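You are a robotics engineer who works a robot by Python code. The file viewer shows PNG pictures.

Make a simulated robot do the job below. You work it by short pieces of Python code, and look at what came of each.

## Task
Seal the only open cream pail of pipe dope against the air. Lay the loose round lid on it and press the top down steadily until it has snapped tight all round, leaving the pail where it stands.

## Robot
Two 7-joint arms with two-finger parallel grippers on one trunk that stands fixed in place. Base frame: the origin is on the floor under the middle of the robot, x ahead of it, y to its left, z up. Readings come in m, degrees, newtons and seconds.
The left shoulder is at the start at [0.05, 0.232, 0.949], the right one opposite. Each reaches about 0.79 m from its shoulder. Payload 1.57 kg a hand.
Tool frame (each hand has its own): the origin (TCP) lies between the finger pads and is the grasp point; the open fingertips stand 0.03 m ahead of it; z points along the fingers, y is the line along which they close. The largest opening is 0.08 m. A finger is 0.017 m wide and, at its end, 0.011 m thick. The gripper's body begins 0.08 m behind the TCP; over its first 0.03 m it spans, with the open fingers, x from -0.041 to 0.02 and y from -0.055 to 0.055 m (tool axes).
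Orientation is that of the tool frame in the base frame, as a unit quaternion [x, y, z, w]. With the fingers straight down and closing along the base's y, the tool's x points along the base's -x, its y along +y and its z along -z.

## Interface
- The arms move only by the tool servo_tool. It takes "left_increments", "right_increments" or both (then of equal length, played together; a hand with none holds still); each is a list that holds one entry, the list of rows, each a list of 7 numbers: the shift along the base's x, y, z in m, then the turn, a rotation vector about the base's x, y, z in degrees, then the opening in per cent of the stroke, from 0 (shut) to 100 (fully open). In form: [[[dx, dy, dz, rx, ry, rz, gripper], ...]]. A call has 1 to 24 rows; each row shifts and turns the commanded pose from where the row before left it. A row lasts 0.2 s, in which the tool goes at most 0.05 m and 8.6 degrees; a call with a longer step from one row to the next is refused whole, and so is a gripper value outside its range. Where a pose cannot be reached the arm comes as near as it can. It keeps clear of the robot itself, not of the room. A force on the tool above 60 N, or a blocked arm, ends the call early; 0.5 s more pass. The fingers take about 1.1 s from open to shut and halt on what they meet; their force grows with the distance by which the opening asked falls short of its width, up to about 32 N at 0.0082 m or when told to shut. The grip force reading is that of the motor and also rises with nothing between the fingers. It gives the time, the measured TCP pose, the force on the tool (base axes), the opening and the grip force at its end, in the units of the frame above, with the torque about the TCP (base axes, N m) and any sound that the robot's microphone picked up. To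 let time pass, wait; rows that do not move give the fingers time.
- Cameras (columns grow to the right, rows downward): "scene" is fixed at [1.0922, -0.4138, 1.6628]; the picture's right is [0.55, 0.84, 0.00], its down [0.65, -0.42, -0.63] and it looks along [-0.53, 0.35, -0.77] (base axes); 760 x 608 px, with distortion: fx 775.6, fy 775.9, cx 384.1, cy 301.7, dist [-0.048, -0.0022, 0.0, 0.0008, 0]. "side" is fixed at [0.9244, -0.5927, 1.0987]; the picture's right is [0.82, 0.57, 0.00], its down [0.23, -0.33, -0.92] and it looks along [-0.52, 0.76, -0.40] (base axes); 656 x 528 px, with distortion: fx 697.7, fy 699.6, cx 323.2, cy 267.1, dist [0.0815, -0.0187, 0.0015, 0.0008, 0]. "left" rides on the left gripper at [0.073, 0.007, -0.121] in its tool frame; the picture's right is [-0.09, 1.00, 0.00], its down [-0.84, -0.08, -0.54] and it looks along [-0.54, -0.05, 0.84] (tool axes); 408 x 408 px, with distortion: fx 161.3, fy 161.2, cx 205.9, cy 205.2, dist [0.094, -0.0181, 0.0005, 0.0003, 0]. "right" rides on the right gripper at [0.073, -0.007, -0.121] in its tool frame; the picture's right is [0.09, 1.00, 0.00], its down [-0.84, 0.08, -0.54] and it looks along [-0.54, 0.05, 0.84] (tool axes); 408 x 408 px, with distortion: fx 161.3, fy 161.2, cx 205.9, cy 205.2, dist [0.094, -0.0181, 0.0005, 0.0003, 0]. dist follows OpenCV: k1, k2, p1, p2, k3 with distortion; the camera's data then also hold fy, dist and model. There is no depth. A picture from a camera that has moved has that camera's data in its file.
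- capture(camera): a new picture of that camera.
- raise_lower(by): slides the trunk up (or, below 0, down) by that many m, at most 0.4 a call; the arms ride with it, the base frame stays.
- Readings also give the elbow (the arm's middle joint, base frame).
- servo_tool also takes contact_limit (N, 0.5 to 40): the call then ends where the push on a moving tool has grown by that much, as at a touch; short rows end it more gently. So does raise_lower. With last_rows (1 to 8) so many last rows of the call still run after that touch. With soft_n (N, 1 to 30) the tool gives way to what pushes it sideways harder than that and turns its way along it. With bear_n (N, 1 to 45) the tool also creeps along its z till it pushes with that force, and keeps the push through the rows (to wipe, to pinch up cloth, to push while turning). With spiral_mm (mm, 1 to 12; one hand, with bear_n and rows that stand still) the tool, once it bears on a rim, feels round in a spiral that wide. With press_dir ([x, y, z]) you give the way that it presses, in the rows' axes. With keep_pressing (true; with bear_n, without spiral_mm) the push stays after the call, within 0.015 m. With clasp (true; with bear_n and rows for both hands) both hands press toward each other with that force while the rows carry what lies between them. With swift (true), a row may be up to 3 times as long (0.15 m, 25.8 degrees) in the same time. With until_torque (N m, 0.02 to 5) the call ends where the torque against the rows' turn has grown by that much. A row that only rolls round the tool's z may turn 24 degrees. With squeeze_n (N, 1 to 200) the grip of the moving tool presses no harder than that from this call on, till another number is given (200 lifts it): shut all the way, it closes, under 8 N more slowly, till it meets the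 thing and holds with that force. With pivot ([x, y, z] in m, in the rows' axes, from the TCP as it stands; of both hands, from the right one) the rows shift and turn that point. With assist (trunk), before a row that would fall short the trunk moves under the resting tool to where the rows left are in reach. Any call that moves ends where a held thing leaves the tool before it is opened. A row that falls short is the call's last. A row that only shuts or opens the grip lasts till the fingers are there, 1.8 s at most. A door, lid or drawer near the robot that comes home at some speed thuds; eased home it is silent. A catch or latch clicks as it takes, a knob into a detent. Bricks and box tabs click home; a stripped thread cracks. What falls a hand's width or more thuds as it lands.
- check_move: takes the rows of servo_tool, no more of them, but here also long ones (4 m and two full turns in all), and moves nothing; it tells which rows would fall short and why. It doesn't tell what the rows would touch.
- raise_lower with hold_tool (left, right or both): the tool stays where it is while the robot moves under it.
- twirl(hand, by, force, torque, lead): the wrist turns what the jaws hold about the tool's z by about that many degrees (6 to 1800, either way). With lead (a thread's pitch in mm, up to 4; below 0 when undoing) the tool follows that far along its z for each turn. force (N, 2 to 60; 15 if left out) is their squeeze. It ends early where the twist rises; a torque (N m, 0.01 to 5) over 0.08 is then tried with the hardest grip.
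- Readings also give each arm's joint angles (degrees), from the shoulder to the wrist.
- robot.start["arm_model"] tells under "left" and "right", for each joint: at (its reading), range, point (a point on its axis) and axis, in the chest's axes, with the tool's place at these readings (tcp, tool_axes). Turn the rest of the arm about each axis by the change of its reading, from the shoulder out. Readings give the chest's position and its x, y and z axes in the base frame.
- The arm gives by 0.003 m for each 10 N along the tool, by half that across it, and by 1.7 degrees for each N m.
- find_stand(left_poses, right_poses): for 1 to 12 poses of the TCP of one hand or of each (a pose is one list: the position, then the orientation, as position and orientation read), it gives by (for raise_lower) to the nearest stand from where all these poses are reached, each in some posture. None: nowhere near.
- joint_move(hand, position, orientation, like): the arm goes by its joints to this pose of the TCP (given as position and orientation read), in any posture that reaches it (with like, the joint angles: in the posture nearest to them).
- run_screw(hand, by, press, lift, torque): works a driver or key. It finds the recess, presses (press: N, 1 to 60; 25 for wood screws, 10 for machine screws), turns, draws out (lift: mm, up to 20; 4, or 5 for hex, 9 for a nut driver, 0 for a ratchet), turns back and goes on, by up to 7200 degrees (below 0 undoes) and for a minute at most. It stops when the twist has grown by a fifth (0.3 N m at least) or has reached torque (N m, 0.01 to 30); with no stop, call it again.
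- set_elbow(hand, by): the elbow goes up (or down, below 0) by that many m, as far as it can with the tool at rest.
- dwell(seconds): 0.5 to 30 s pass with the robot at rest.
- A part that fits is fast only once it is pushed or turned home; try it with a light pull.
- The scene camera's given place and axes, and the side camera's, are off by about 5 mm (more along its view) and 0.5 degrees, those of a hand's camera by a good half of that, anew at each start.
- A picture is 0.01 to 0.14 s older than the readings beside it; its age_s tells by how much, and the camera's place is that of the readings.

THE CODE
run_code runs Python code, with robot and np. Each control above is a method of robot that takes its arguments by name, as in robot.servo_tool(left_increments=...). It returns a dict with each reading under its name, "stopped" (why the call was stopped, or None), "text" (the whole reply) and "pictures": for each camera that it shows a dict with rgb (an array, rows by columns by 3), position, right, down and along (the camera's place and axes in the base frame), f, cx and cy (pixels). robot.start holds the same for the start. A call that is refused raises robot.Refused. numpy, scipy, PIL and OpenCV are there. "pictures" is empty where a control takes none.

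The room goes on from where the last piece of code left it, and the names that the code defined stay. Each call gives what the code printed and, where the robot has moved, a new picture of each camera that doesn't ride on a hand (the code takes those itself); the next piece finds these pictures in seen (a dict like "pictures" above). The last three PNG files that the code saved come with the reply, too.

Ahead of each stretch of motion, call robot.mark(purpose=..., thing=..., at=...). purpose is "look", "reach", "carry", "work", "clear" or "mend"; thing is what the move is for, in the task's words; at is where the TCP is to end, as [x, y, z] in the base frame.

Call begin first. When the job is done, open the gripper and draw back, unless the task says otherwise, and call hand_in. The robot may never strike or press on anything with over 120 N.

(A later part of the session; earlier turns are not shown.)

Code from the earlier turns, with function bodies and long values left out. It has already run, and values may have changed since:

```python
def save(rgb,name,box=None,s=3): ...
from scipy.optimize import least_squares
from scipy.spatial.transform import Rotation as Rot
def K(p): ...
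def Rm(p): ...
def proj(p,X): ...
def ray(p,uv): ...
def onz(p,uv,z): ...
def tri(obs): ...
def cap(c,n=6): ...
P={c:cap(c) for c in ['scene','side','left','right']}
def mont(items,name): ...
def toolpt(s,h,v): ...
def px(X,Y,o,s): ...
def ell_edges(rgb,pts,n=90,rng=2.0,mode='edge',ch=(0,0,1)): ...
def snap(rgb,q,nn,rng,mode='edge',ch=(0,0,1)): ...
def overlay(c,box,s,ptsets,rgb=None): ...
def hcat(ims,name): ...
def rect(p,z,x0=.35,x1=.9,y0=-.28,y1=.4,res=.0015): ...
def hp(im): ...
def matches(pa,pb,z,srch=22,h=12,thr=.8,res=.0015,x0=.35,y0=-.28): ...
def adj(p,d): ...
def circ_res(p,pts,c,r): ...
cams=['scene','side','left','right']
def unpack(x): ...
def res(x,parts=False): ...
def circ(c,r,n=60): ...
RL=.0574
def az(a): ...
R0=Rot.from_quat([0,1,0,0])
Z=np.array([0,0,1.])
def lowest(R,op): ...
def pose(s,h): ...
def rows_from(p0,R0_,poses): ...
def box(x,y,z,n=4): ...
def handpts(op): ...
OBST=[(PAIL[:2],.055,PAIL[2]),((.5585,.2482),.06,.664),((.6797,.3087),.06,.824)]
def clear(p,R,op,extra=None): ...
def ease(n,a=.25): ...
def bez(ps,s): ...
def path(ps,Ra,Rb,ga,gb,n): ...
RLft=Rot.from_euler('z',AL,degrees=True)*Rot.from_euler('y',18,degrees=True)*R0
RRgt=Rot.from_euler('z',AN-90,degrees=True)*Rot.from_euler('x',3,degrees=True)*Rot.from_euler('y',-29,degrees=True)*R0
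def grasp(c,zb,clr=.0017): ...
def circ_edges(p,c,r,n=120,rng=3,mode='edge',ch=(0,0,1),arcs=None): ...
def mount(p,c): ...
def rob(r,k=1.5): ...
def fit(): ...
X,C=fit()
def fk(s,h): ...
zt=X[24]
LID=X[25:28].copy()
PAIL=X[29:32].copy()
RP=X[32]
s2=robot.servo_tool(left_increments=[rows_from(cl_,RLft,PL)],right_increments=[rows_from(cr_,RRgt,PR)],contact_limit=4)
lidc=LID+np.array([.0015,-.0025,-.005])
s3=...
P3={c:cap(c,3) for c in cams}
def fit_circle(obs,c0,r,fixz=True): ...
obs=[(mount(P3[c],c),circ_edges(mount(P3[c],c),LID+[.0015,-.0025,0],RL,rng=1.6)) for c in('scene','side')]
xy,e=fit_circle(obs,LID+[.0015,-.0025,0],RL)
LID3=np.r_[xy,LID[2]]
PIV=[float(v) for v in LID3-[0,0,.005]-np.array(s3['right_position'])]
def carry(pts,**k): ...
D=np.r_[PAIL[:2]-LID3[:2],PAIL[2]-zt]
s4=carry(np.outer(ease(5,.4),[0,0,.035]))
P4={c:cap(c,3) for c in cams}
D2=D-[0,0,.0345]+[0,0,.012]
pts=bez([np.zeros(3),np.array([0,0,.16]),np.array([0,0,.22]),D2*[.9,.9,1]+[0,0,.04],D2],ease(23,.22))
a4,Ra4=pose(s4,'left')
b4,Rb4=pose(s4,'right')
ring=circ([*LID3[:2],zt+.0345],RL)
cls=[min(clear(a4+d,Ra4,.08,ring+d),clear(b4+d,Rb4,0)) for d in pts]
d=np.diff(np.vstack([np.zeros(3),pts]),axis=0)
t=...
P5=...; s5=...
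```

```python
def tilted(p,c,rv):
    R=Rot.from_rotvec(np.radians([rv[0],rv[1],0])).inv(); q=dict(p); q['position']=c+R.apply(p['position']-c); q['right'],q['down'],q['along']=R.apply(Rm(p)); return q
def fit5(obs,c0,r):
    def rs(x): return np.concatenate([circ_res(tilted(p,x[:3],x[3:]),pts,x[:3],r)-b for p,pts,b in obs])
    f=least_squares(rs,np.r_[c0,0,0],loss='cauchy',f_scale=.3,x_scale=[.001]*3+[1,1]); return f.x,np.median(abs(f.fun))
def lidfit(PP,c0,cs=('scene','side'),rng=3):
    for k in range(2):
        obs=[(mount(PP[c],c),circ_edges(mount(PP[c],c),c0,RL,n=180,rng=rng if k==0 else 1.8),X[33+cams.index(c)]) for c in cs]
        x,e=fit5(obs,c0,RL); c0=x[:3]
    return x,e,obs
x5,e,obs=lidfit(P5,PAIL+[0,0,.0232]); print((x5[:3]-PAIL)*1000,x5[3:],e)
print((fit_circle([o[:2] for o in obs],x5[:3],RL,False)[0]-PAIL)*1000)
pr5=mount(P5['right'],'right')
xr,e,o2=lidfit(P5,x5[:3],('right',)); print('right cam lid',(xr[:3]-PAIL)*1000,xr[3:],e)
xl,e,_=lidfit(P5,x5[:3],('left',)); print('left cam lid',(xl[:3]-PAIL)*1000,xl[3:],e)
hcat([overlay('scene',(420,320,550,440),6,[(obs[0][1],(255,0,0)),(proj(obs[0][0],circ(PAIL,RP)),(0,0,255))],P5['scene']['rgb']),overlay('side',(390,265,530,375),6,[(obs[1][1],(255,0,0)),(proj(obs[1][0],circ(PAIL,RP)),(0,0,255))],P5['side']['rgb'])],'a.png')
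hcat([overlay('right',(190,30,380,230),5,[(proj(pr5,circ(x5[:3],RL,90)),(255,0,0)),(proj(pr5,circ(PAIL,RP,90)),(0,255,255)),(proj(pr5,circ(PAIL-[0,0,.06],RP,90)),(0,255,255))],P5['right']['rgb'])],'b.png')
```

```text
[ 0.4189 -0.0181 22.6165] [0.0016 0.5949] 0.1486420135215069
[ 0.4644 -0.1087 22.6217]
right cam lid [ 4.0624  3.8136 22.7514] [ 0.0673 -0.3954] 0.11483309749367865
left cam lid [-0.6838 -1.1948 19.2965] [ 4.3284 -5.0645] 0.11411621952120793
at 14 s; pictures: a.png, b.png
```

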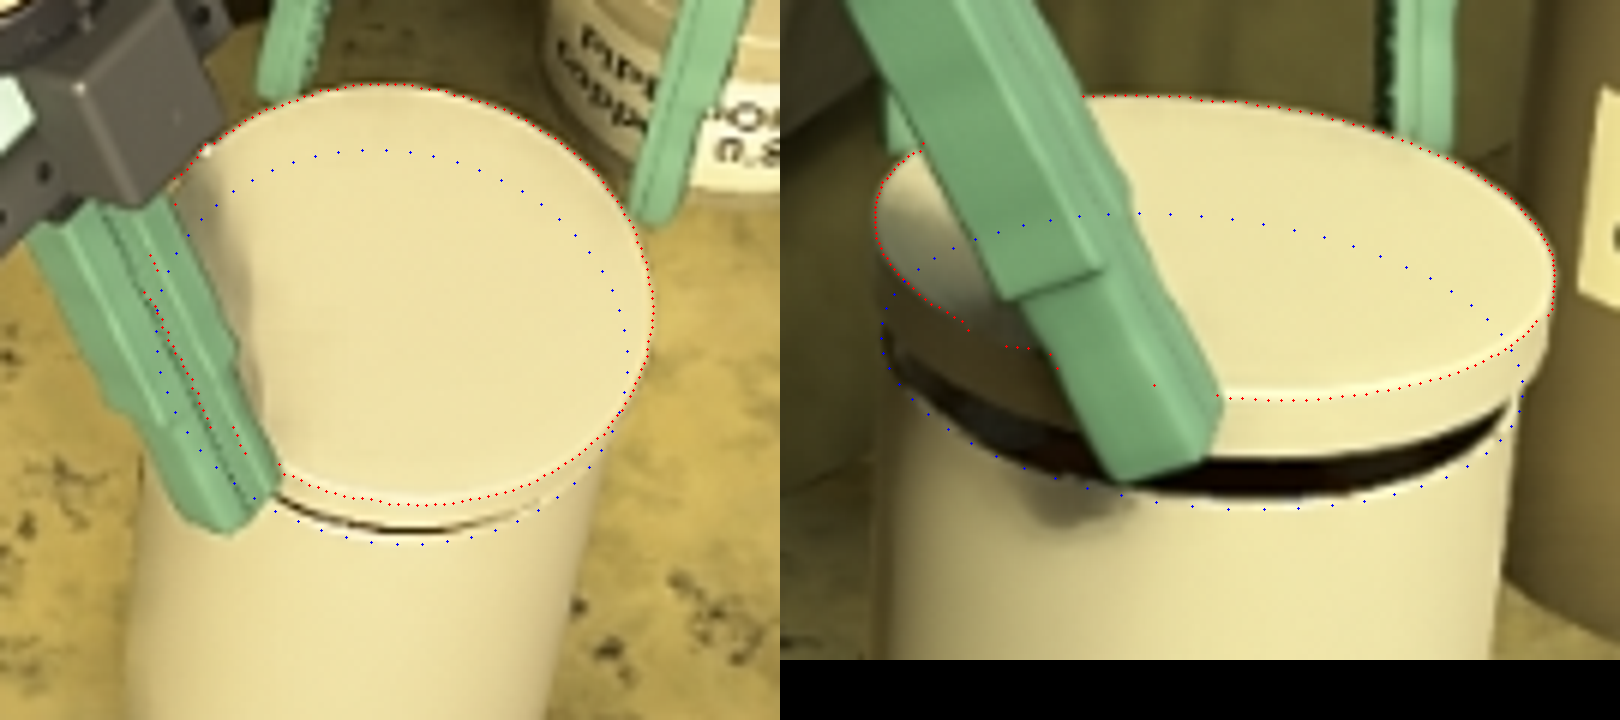

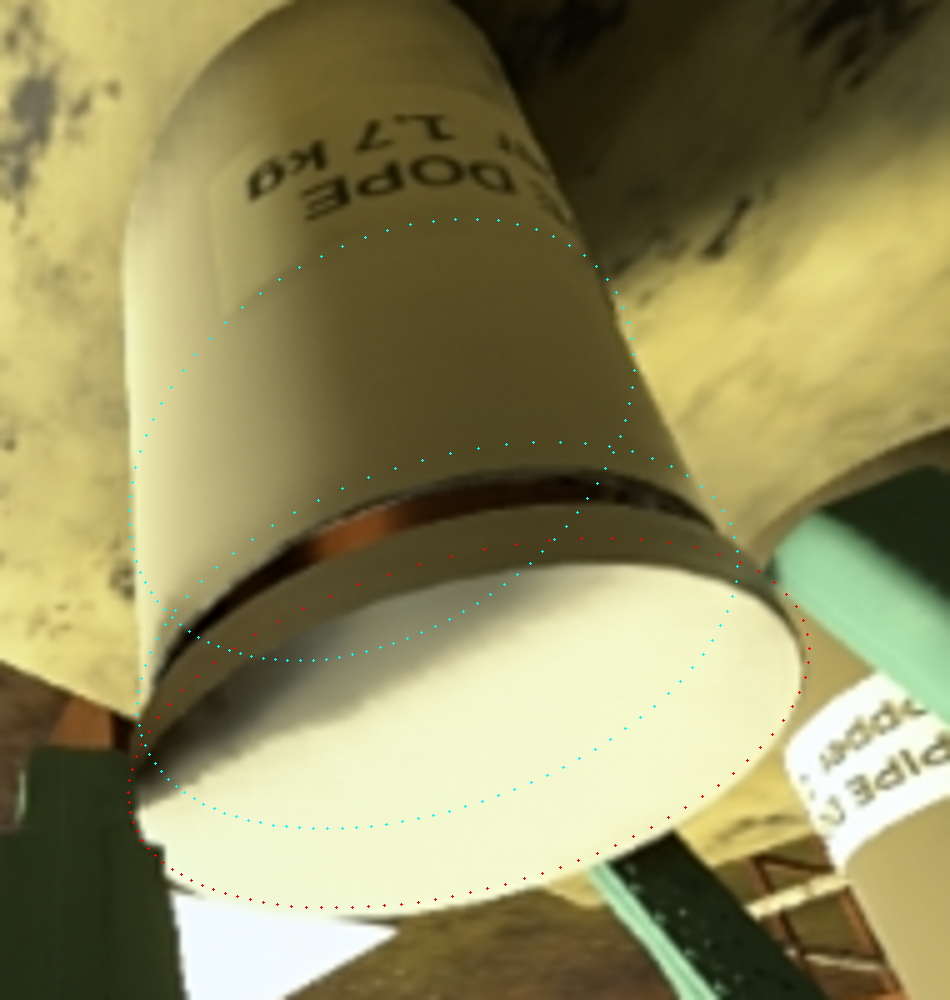

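```python
zs=np.cumsum([.003,.0035,.003,.0015,.0012,.0012,.0012,.0012,.0012,.0012,.001])
pts=np.c_[np.full(len(zs),-.0004),np.zeros(len(zs)),-zs]
try:
    s6=carry(pts,contact_limit=3.5)
except robot.Refused as ex:
    print('refused',ex); s6=None
if s6:
    print(s6['text'])
    P6={c:cap(c,5) for c in cams}
    x6,e,obs=lidfit(P6,x5[:3]+[-.0004,0,s6['left_position'][2]-s5['left_position'][2]]); print((x6[:3]-PAIL)*1000,x6[3:],e)
    mont([(P6['left']['rgb'],(104,20,308,224),4),(P6['right']['rgb'],(184,40,408,244),4)],'a.png')
    mont([(P6['scene']['rgb'],(420,300,550,440),6),(P6['side']['rgb'],(380,250,540,400),5)],'b.png')
```

```text
t: 16.7
left_position: [0.6299, 0.0749, 0.7763]
left_orientation: [0.874, -0.462, 0.133, 0.07]
left_wrist_force: [-2.2, 8.2, 0.0]
left_wrist_torque: [0.18, 0.05, 0.02]
left_opening: 0.0802
left_grasp_force: 0.1
left_joint angles: [93.0, 9.5, -89.9, 41.6, -81.6, 76.8, -24.2]
left_elbow: [0.3452, 0.2598, 0.9641]
right_position: [0.6718, -0.0428, 0.7779]
right_orientation: [-0.123, 0.96, 0.054, 0.246]
right_wrist_force: [3.3, -7.7, 0.1]
right_wrist_torque: [-0.2, -0.09, -0.07]
right_opening: 0.0001
right_grasp_force: 25.1
right_joint angles: [93.5, 6.2, -95.3, 46.1, -95.0, 61.6, -152.0]
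right_elbow: [0.3427, -0.2448, 0.9638]
left joints allow a turn about the tool's z of: [140.0, -200.0]
right joints allow a turn about the tool's z of: [320.0, -20.0]
trunk travel left (down, up): [-0.117, 0.326]
chest position: [0.0001, 0.0, 0.9486]
chest axes: [[1.0, 0.0, 0.0], [0.0, 1.0, 0.0], [0.0, 0.0, 1.0]]
[ 0.1447 -0.0305  3.4919] [0.041  0.5914] 0.14728587717175512
at 17 s; pictures: scene, side, a.png, b.png
```

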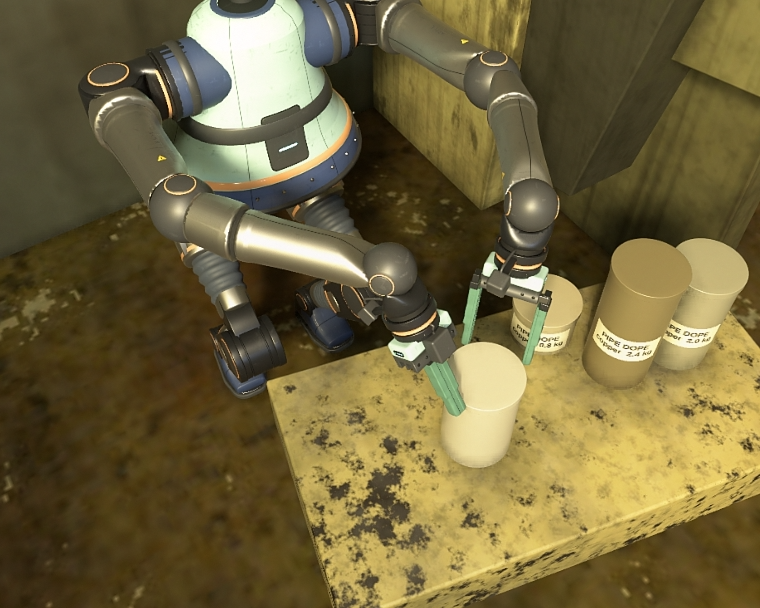

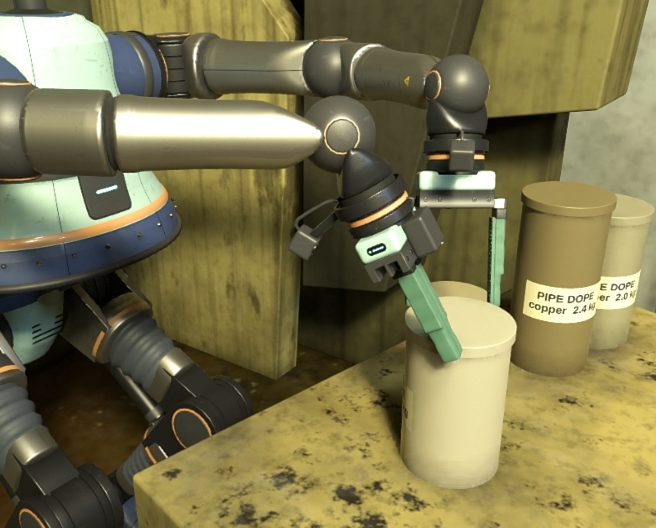

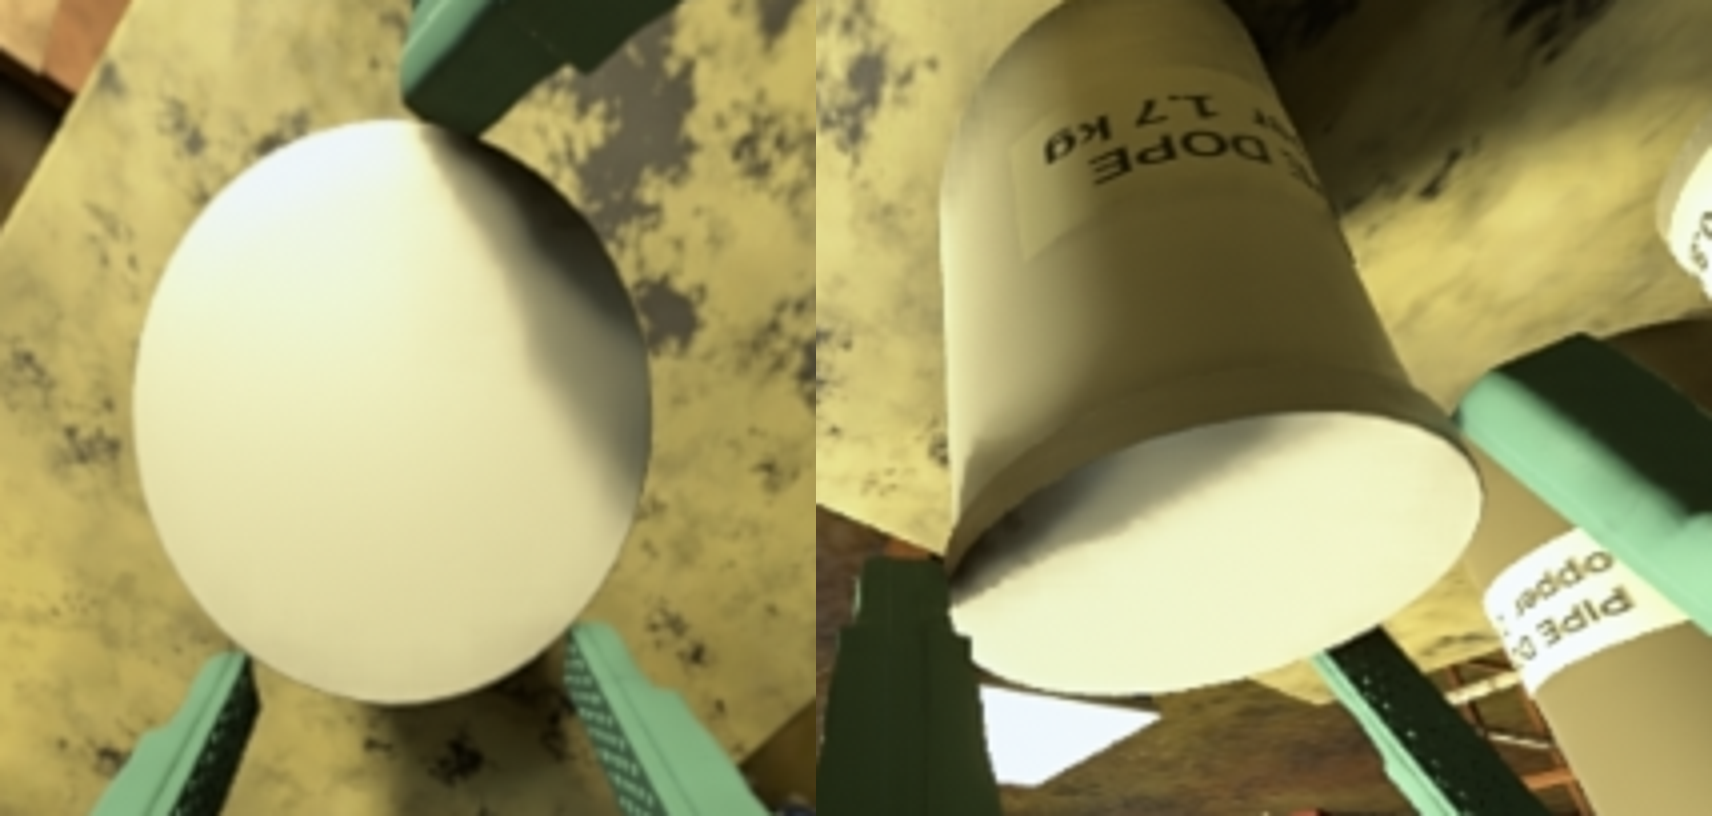

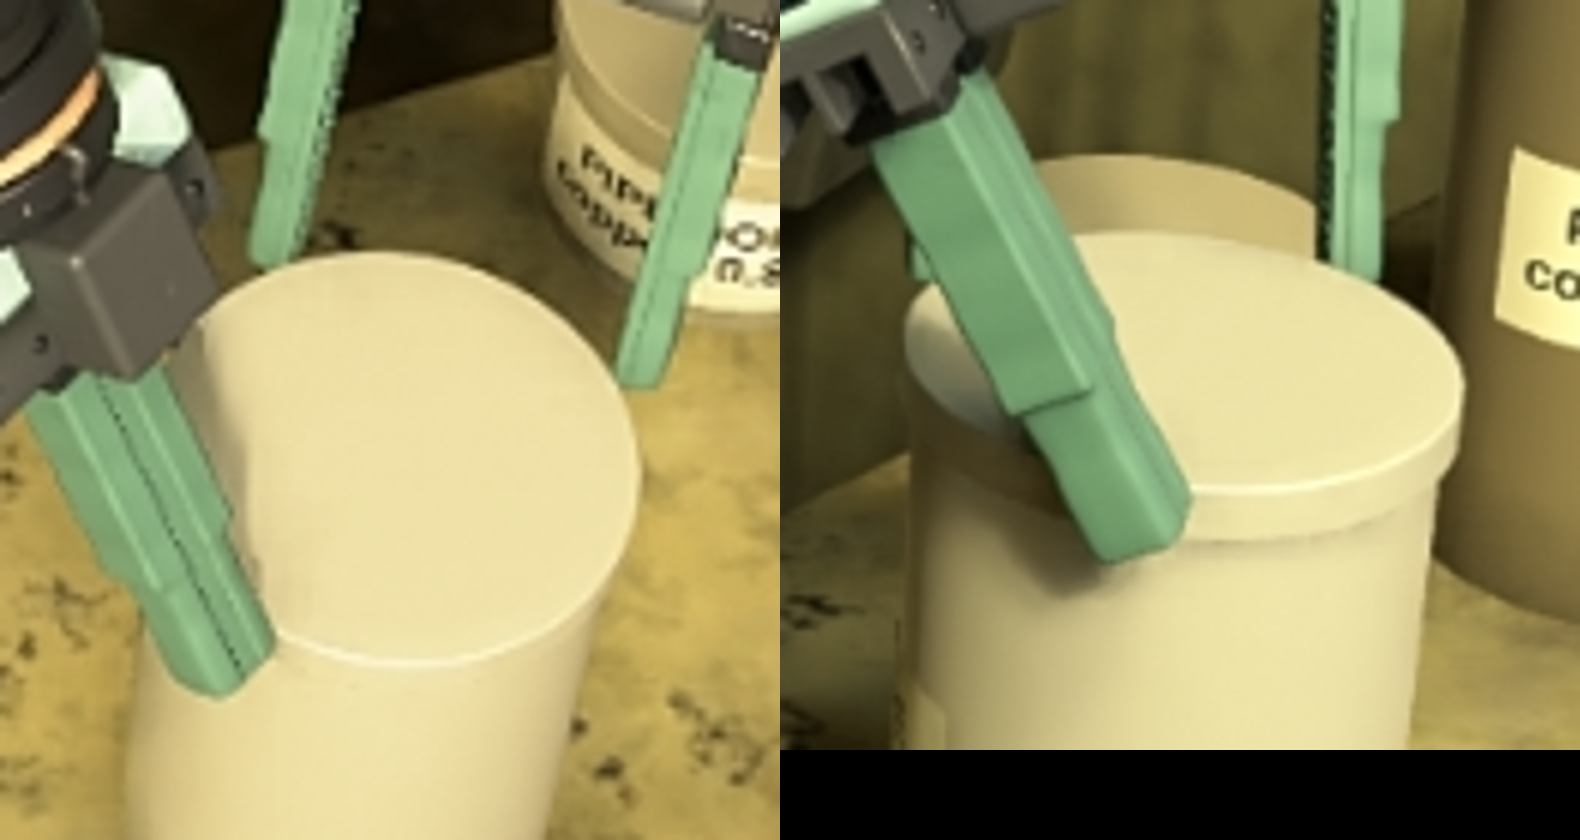

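```python
a6,Ra6=pose(s6,'left');b6,Rb6=pose(s6,'right')
u=az(110)
RPr=Rot.from_euler('z',16,degrees=True)*Rot.from_euler('y',-30,degrees=True)*R0
top=PAIL+[0,0,.003]
pp=top-RPr.apply([.0078,0,.029]); print(pp)
# commanded poses lie about 1.2 mm inside the measured ones
ca=a6-u*.0012; cb=b6+u*.0012
l1=ca-Z*.001; r1=cb-Z*.001
l2=l1+u*.0015; r2=r1-u*.0015
l3=l2+u*.004; r3=r2-u*.004
lend=a6+az(135)*.11+Z*.05
PL=[(l1,RLft,100),(l2,RLft,100),(l3,RLft,100)]+path([l3,l3+az(124)*.05,lend],RLft,RLft,100,100,8)+[(lend,RLft,100)]*3
PR=[(r1,RRgt,0),(r2,RRgt,0),(r3,RRgt,0)]+path([r3,r3-u*.006+Z*.045,pp+Z*.035,pp+Z*.006],RRgt,RPr,0,0,11)
OBST[0]=(PAIL[:2],.0575,top[2])
print([round(float(clear(p,R,0)),4) for p,R,g in PR]);print([round(float(clear(p,R,.08)),4) for p,R,g in PL])
rl=rows_from(ca,RLft,PL);rr=rows_from(cb,RRgt,PR)
t=robot.check_move(left_increments=[rl+[[0,0,0,0,0,0,100]]],right_increments=[rr+[[.005,.001,-.022,0,0,0,0]]])['text'];print(t)
if 'every row' in t:
    robot.mark(purpose='reach',thing='top of the lid',at=[float(v) for v in pp])
    s7=robot.servo_tool(left_increments=[rl],right_increments=[rr]); print(s7['text'])
    P7={c:cap(c,5) for c in cams}
    x7,e,obs=lidfit(P7,x6[:3],rng=2); print((x7[:3]-PAIL)*1000,x7[3:],e)
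    mont([(P7['left']['rgb'],(0,0,408,408),2),(P7['right']['rgb'],(104,40,308,244),4)],'a.png')
    hcat([overlay('scene',(420,300,550,440),6,[(proj(obs[0][0],top),(255,0,0))],P7['scene']['rgb']),overlay('side',(380,250,540,400),5,[(proj(obs[1][0],top),(255,0,0))],P7['side']['rgb'])],'b.png')
```

```text
[0.6561 0.0238 0.7861]
[0.0, 0.0, 0.0, 0.0, 0.002, 0.0119, 0.0188, 0.0229, 0.0247, 0.0243, 0.0215, 0.0154, 0.008, 0.0048]
[0.0, 0.0005, 0.0033, 0.0089, 0.0227, 0.0372, 0.0519, 0.0671, 0.0826, 0.0859, 0.0863, 0.0863, 0.0863, 0.0863]
every row is in reach
t: 19.9
left_position: [0.5519, 0.1501, 0.8289]
left_orientation: [0.872, -0.464, 0.137, 0.072]
left_wrist_force: [-0.8, 1.3, 0.2]
left_wrist_torque: [0.01, -0.01, 0.0]
left_opening: 0.0802
left_grasp_force: 0.1
left_joint angles: [98.6, 34.9, -88.2, 78.4, -80.7, 80.5, -12.1]
left_elbow: [0.3016, 0.3804, 0.9864]
right_position: [0.6554, 0.0278, 0.7919]
right_orientation: [-0.133, 0.957, 0.038, 0.257]
right_wrist_force: [-0.1, -0.7, 1.4]
right_wrist_torque: [-0.01, -0.03, -0.03]
right_opening: 0.0001
right_grasp_force: 24.9
right_joint angles: [95.4, -3.8, -96.8, 42.5, -97.2, 63.4, -145.9]
right_elbow: [0.3412, -0.1932, 0.9734]
left joints allow a turn about the tool's z of: [160.0, -200.0]
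right joints allow a turn about the tool's z of: [320.0, -20.0]
trunk travel left (down, up): [-0.117, 0.326]
chest position: [0.0001, 0.0, 0.9486]
chest axes: [[1.0, 0.0, 0.0], [0.0, 1.0, 0.0], [0.0, 0.0, 1.0]]
[-0.1882  0.4924  3.4686] [0.2762 0.3686] 0.08860040395512261
at 20 s; pictures: scene, side, a.png, b.png
```

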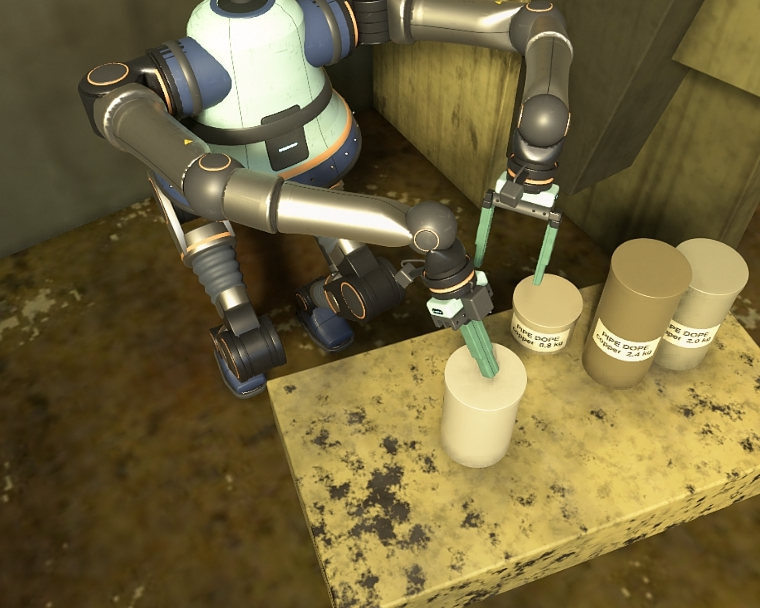

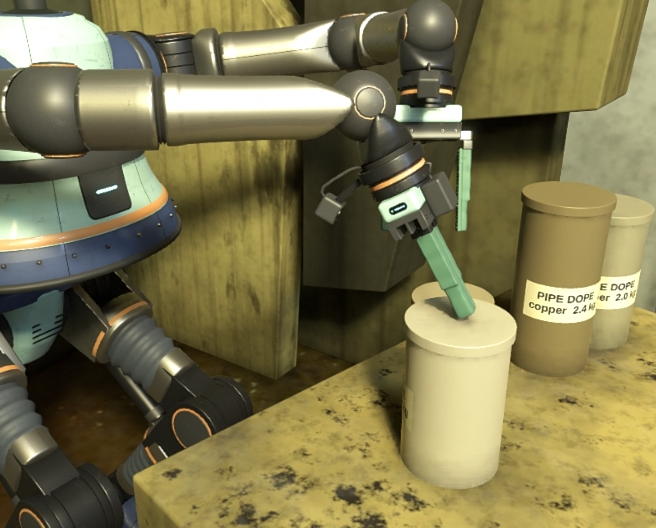

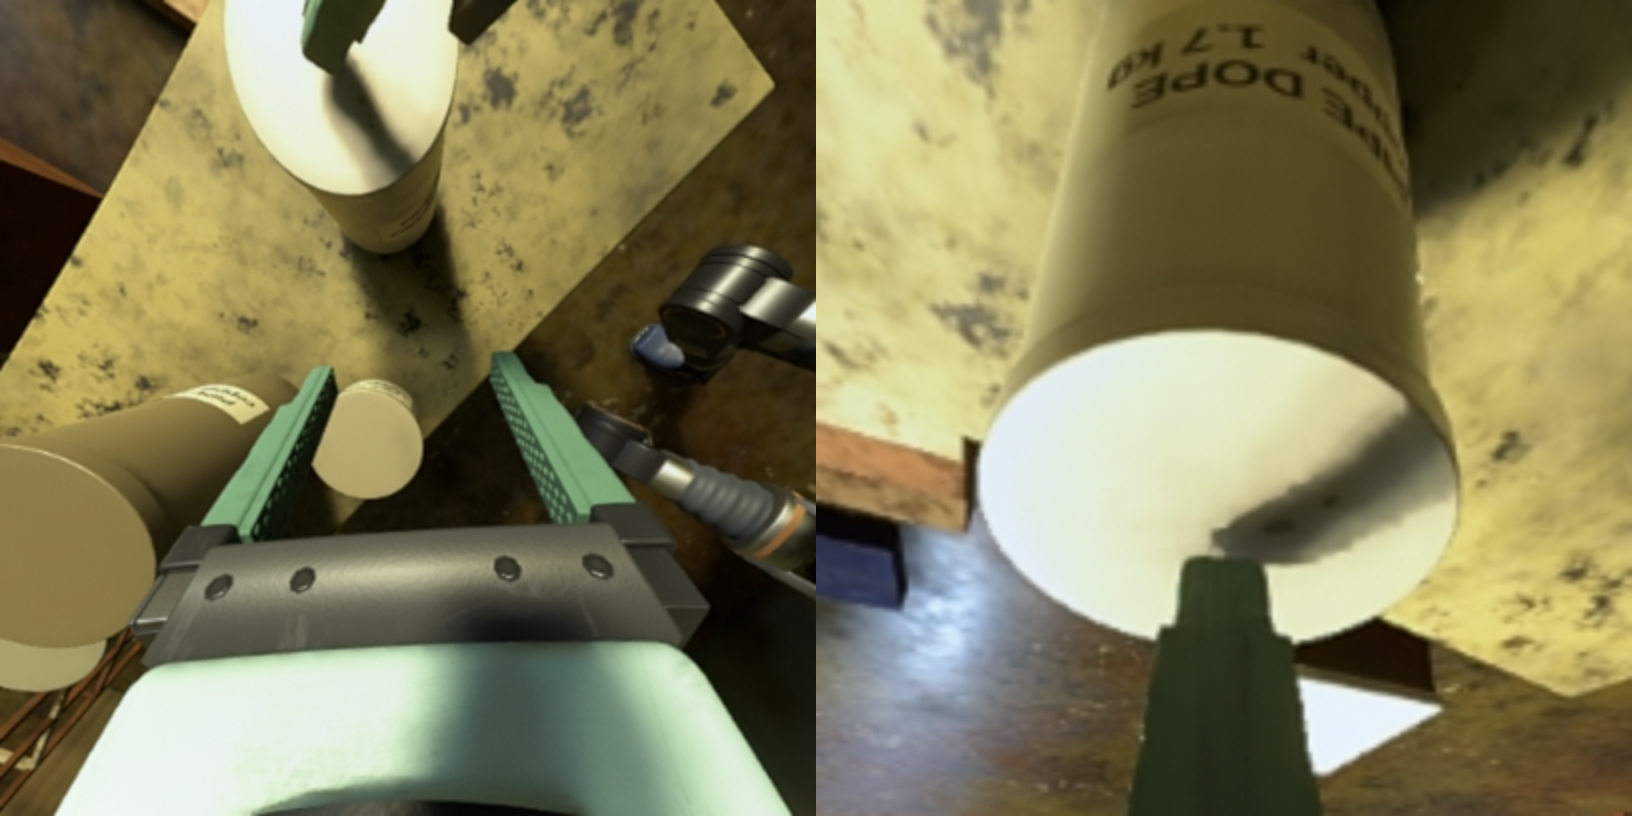

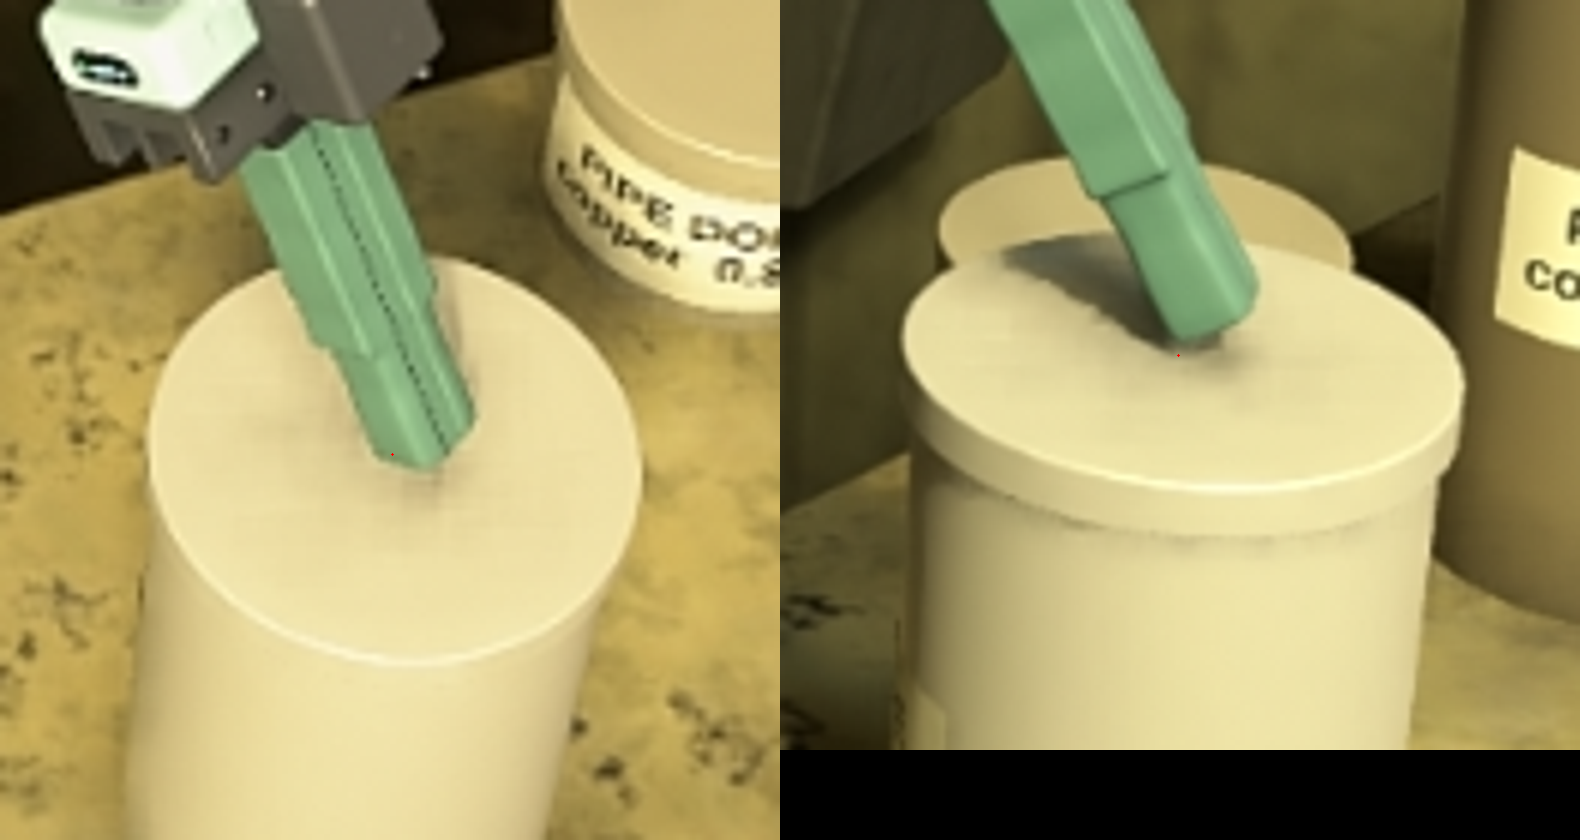

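```python
fw=az(16)
rows=[[.0003,-.002,-.0022,0,0,0,0],[.0002,-.0016,-.002,0,0,0,0],[0,0,-.0012,0,0,0,0]]+[[*map(float,fw*.00025-Z*.0012),0,0,0,0]]*5+[[0,0,0,0,0,0,0]]*3
robot.mark(purpose='work',thing='top of the lid',at=[float(v) for v in pp])
s8=robot.servo_tool(right_increments=[rows],contact_limit=30); print(s8['text'])
P8={c:cap(c,5) for c in ('scene','side')}
x8,e,obs=lidfit(P8,x7[:3],rng=2); print((x8[:3]-PAIL)*1000,x8[3:],e)
mont([(P7['side']['rgb'],(380,270,540,400),5),(P8['side']['rgb'],(380,270,540,400),5)],'a.png')
```

```text
t: 22.3
left_position: [0.5525, 0.1501, 0.8293]
left_orientation: [0.872, -0.464, 0.138, 0.072]
left_wrist_force: [-0.6, -0.1, 0.0]
left_mean force: [-0.31, -0.04, -0.21]
left_wrist_torque: [0.02, 0.01, -0.01]
left_opening: 0.0802
left_grasp_force: 0.0
left_joint angles: [98.6, 34.9, -88.2, 78.4, -80.7, 80.5, -12.1]
left_elbow: [0.3016, 0.3804, 0.9864]
right_position: [0.6561, 0.0234, 0.7874]
right_orientation: [-0.131, 0.956, 0.036, 0.261]
right_wrist_force: [-1.3, -0.3, 9.6]
right_mean force: [-1.28, -0.52, 9.18]
right_wrist_torque: [0.03, 0.0, 0.0]
right_opening: 0.0001
right_grasp_force: 25.3
right_joint angles: [94.9, -3.2, -97.2, 42.9, -97.8, 62.6, -145.7]
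right_elbow: [0.3428, -0.1961, 0.9716]
right joints allow a turn about the tool's z of: [320.0, -20.0]
trunk travel left (down, up): [-0.117, 0.326]
chest position: [0.0001, -0.0006, 0.9484]
chest axes: [[1.0, 0.0, 0.0012], [0.0, 1.0, 0.0001], [-0.0012, -0.0001, 1.0]]
[0.3862 0.2975 3.2903] [0.3004 0.3867] 0.08799837331958582
at 22 s; pictures: scene, side, a.png
```

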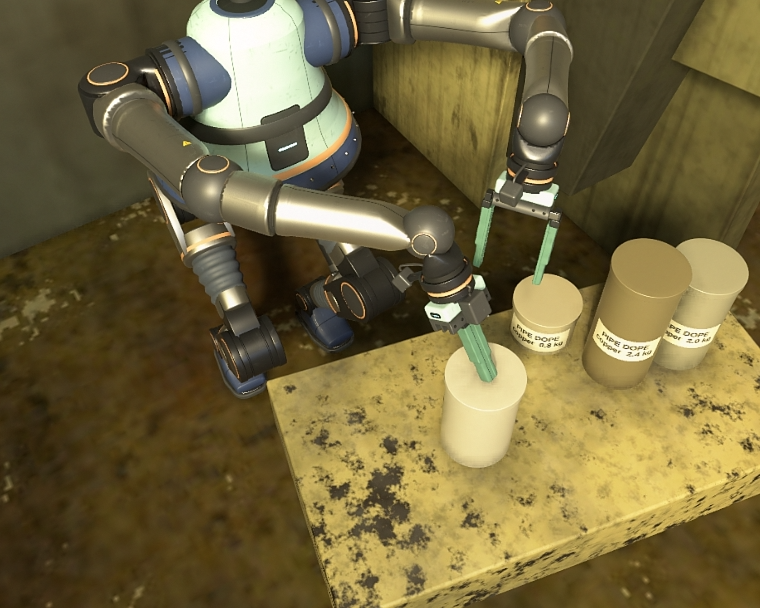

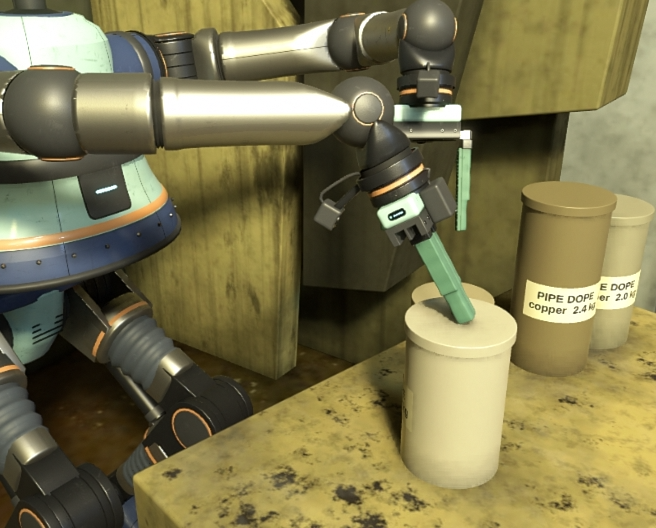

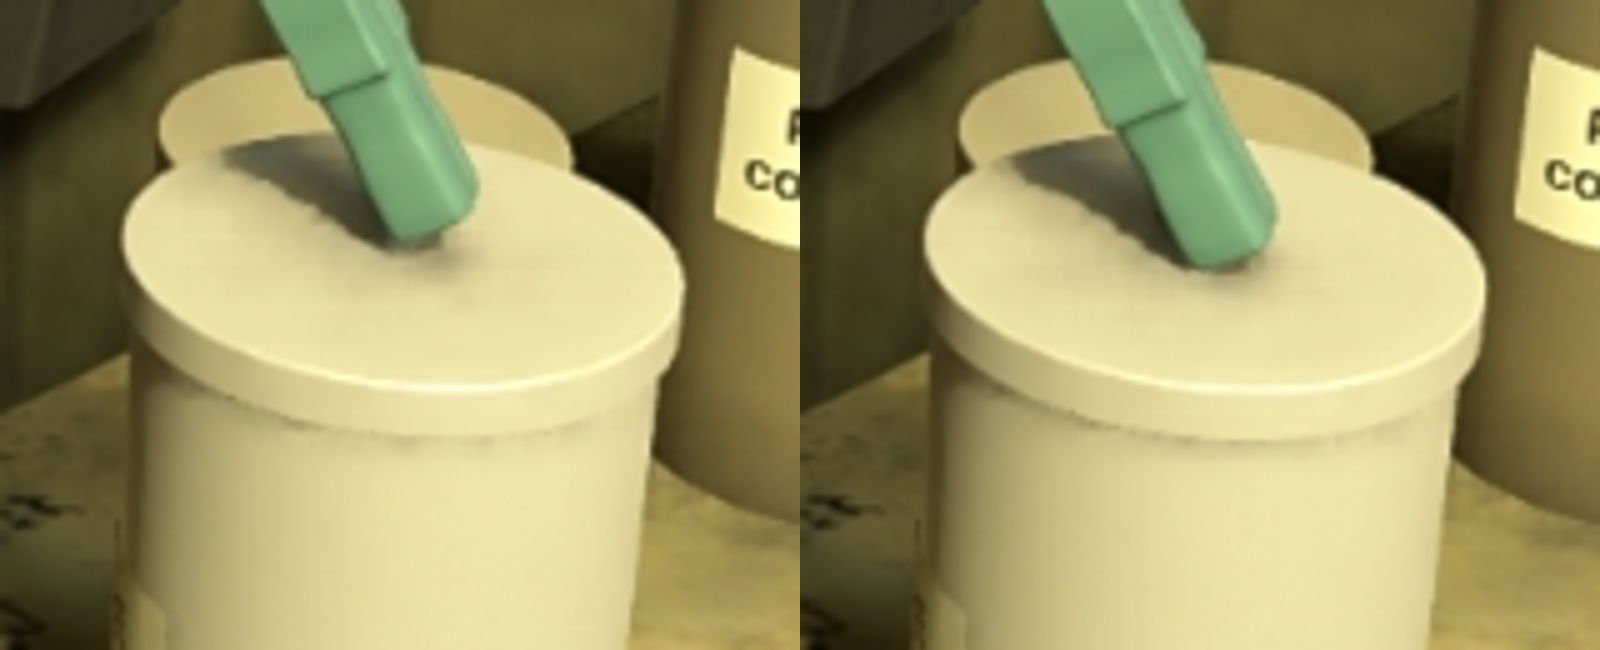

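```python
pd=fw*.06-Z; pd/=np.linalg.norm(pd)
s9=robot.servo_tool(right_increments=[[[0,0,0,0,0,0,0]]*9],bear_n=35,press_dir=[float(v) for v in pd]); print(s9['text'])
P9={c:cap(c,2) for c in ('scene','side')}
x9,e,obs=lidfit(P9,x8[:3],rng=2); print((x9[:3]-PAIL)*1000,x9[3:],e)
mont([(P8['side']['rgb'],(380,270,540,400),5),(P9['side']['rgb'],(380,270,540,400),5)],'a.png')
```

```text
t: 24.3
left_position: [0.5502, 0.1495, 0.8301]
left_orientation: [0.872, -0.465, 0.139, 0.071]
left_wrist_force: [0.4, 0.5, 0.1]
left_mean force: [-0.03, -0.18, 0.05]
left_wrist_torque: [-0.02, 0.02, -0.04]
left_opening: 0.0802
left_grasp_force: 0.0
left_joint angles: [98.6, 35.0, -88.3, 78.4, -80.7, 80.4, -12.1]
left_elbow: [0.3016, 0.3804, 0.9864]
right_position: [0.6564, 0.0212, 0.7857]
right_orientation: [-0.131, 0.954, 0.036, 0.268]
right_wrist_force: [-9.2, -4.8, 34.7]
right_mean force: [-8.21, -4.19, 28.91]
right_wrist_torque: [-0.06, 0.02, -0.01]
right_opening: 0.0001
right_grasp_force: 25.0
right_joint angles: [94.5, -2.9, -97.5, 43.6, -98.6, 61.7, -144.9]
right_elbow: [0.3416, -0.1976, 0.9698]
right joints allow a turn about the tool's z of: [320.0, -20.0]
trunk travel left (down, up): [-0.117, 0.326]
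chest position: [-0.0035, -0.0003, 0.9483]
chest axes: [[1.0, 0.0, 0.0046], [0.0, 1.0, 0.0005], [-0.0046, -0.0005, 1.0]]
heard: snap
[0.0346 0.1651 2.3104] [0.2608 0.4049] 0.09887137890503289
at 24 s; pictures: scene, side, a.png
```

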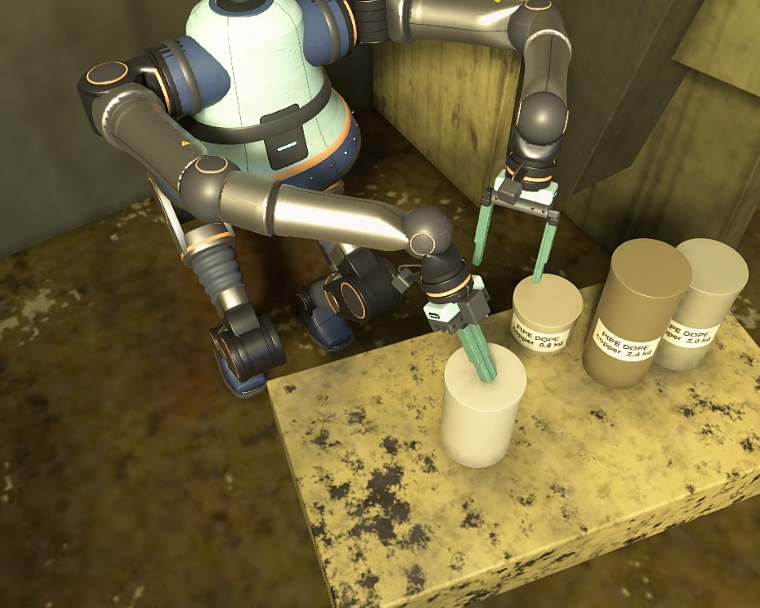

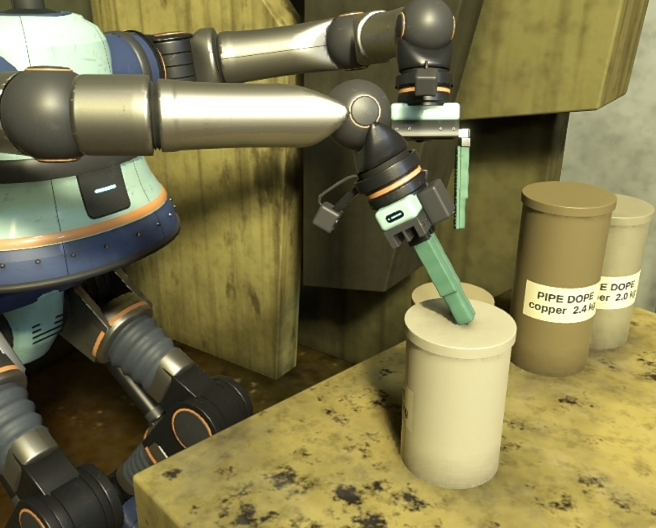

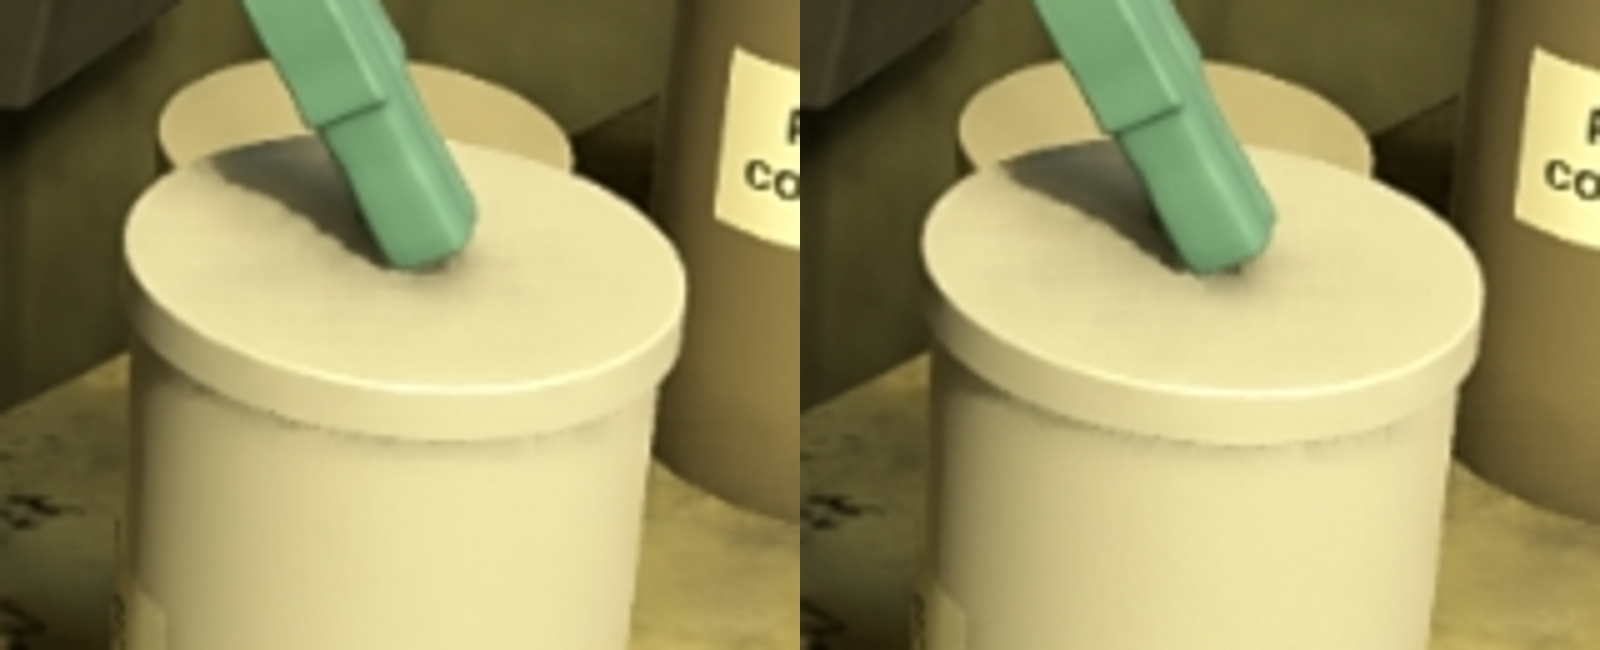

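```python
b9,Rb9=pose(s9,'right')
un=[[*map(float,-pd*k),0,0,0,0] for k in(.004,.007,.009,.011)]
st=b9+Z*.008; end=np.array([.575,-.06,.865])
PR=path([st,st+Z*.055,end],RPr,RPr,0,100,9)
s=np.cumsum([.8,1,1.1,1.1,1.1,1.1,1,.7,.3]);s/=s[-1]
PR=[(p,RPr,float(min(100,max(0,(i)*20)))) for i,p in enumerate(bez([st,st+Z*.055,end],s))]
rr=un+rows_from(st,RPr,PR)
t=robot.check_move(right_increments=[rr])['text'];print(t)
if 'every row' in t:
    robot.mark(purpose='clear',thing='sealed pail of pipe dope',at=[float(v) for v in end])
    s10=robot.servo_tool(right_increments=[rr]); print(s10['text'])
    P10={c:cap(c,6) for c in cams}
    x10,e,obs=lidfit(P10,x9[:3],rng=2); print((x10[:3]-PAIL)*1000,x10[3:],e)
    mont([(P['side']['rgb'],(380,170,656,500),3),(P10['side']['rgb'],(380,170,656,500),3)],'a.png')
    mont([(P10['left']['rgb'],(0,0,408,408),2),(P10['right']['rgb'],(0,0,408,408),2)],'b.png')
    hcat([overlay('side',(390,285,525,500),4,[(proj(C['side'],circ([*PAIL[:2],zt],RP)),(0,0,255)),(proj(C['side'],circ(PAIL+[0,0,.0023],RL)),(255,0,0))],P10['side']['rgb']),overlay('scene',(430,335,540,475),6,[(proj(C['scene'],circ([*PAIL[:2],zt],RP)),(0,0,255)),(proj(C['scene'],circ(PAIL+[0,0,.0023],RL)),(255,0,0))],P10['scene']['rgb'])],'c.png')
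```

```text
every row is in reach
t: 27.3
left_position: [0.5527, 0.1486, 0.8282]
left_orientation: [0.872, -0.464, 0.137, 0.072]
left_wrist_force: [0.4, -0.4, 0.0]
left_wrist_torque: [0.01, -0.04, 0.0]
left_opening: 0.0802
left_grasp_force: 0.0
left_joint angles: [98.6, 34.9, -88.2, 78.4, -80.7, 80.5, -12.1]
left_elbow: [0.3016, 0.3804, 0.9864]
right_position: [0.5742, -0.0576, 0.8657]
right_orientation: [-0.132, 0.957, 0.034, 0.257]
right_wrist_force: [-0.9, -0.3, 0.4]
right_wrist_torque: [0.0, 0.02, 0.03]
right_opening: 0.0802
right_grasp_force: 0.2
right_joint angles: [106.7, 22.4, -95.1, 83.9, -97.0, 72.3, -131.7]
right_elbow: [0.3171, -0.3289, 1.0264]
right joints allow a turn about the tool's z of: [310.0, -40.0]
trunk travel left (down, up): [-0.117, 0.326]
chest position: [0.0007, -0.0007, 0.9487]
chest axes: [[1.0, 0.0, 0.0], [0.0, 1.0, 0.0001], [0.0, -0.0001, 1.0]]
[-0.0378  0.2274  2.2113] [0.2095 0.2915] 0.09697662372353563
at 27 s; pictures: scene, side, a.png, b.png, c.png
```

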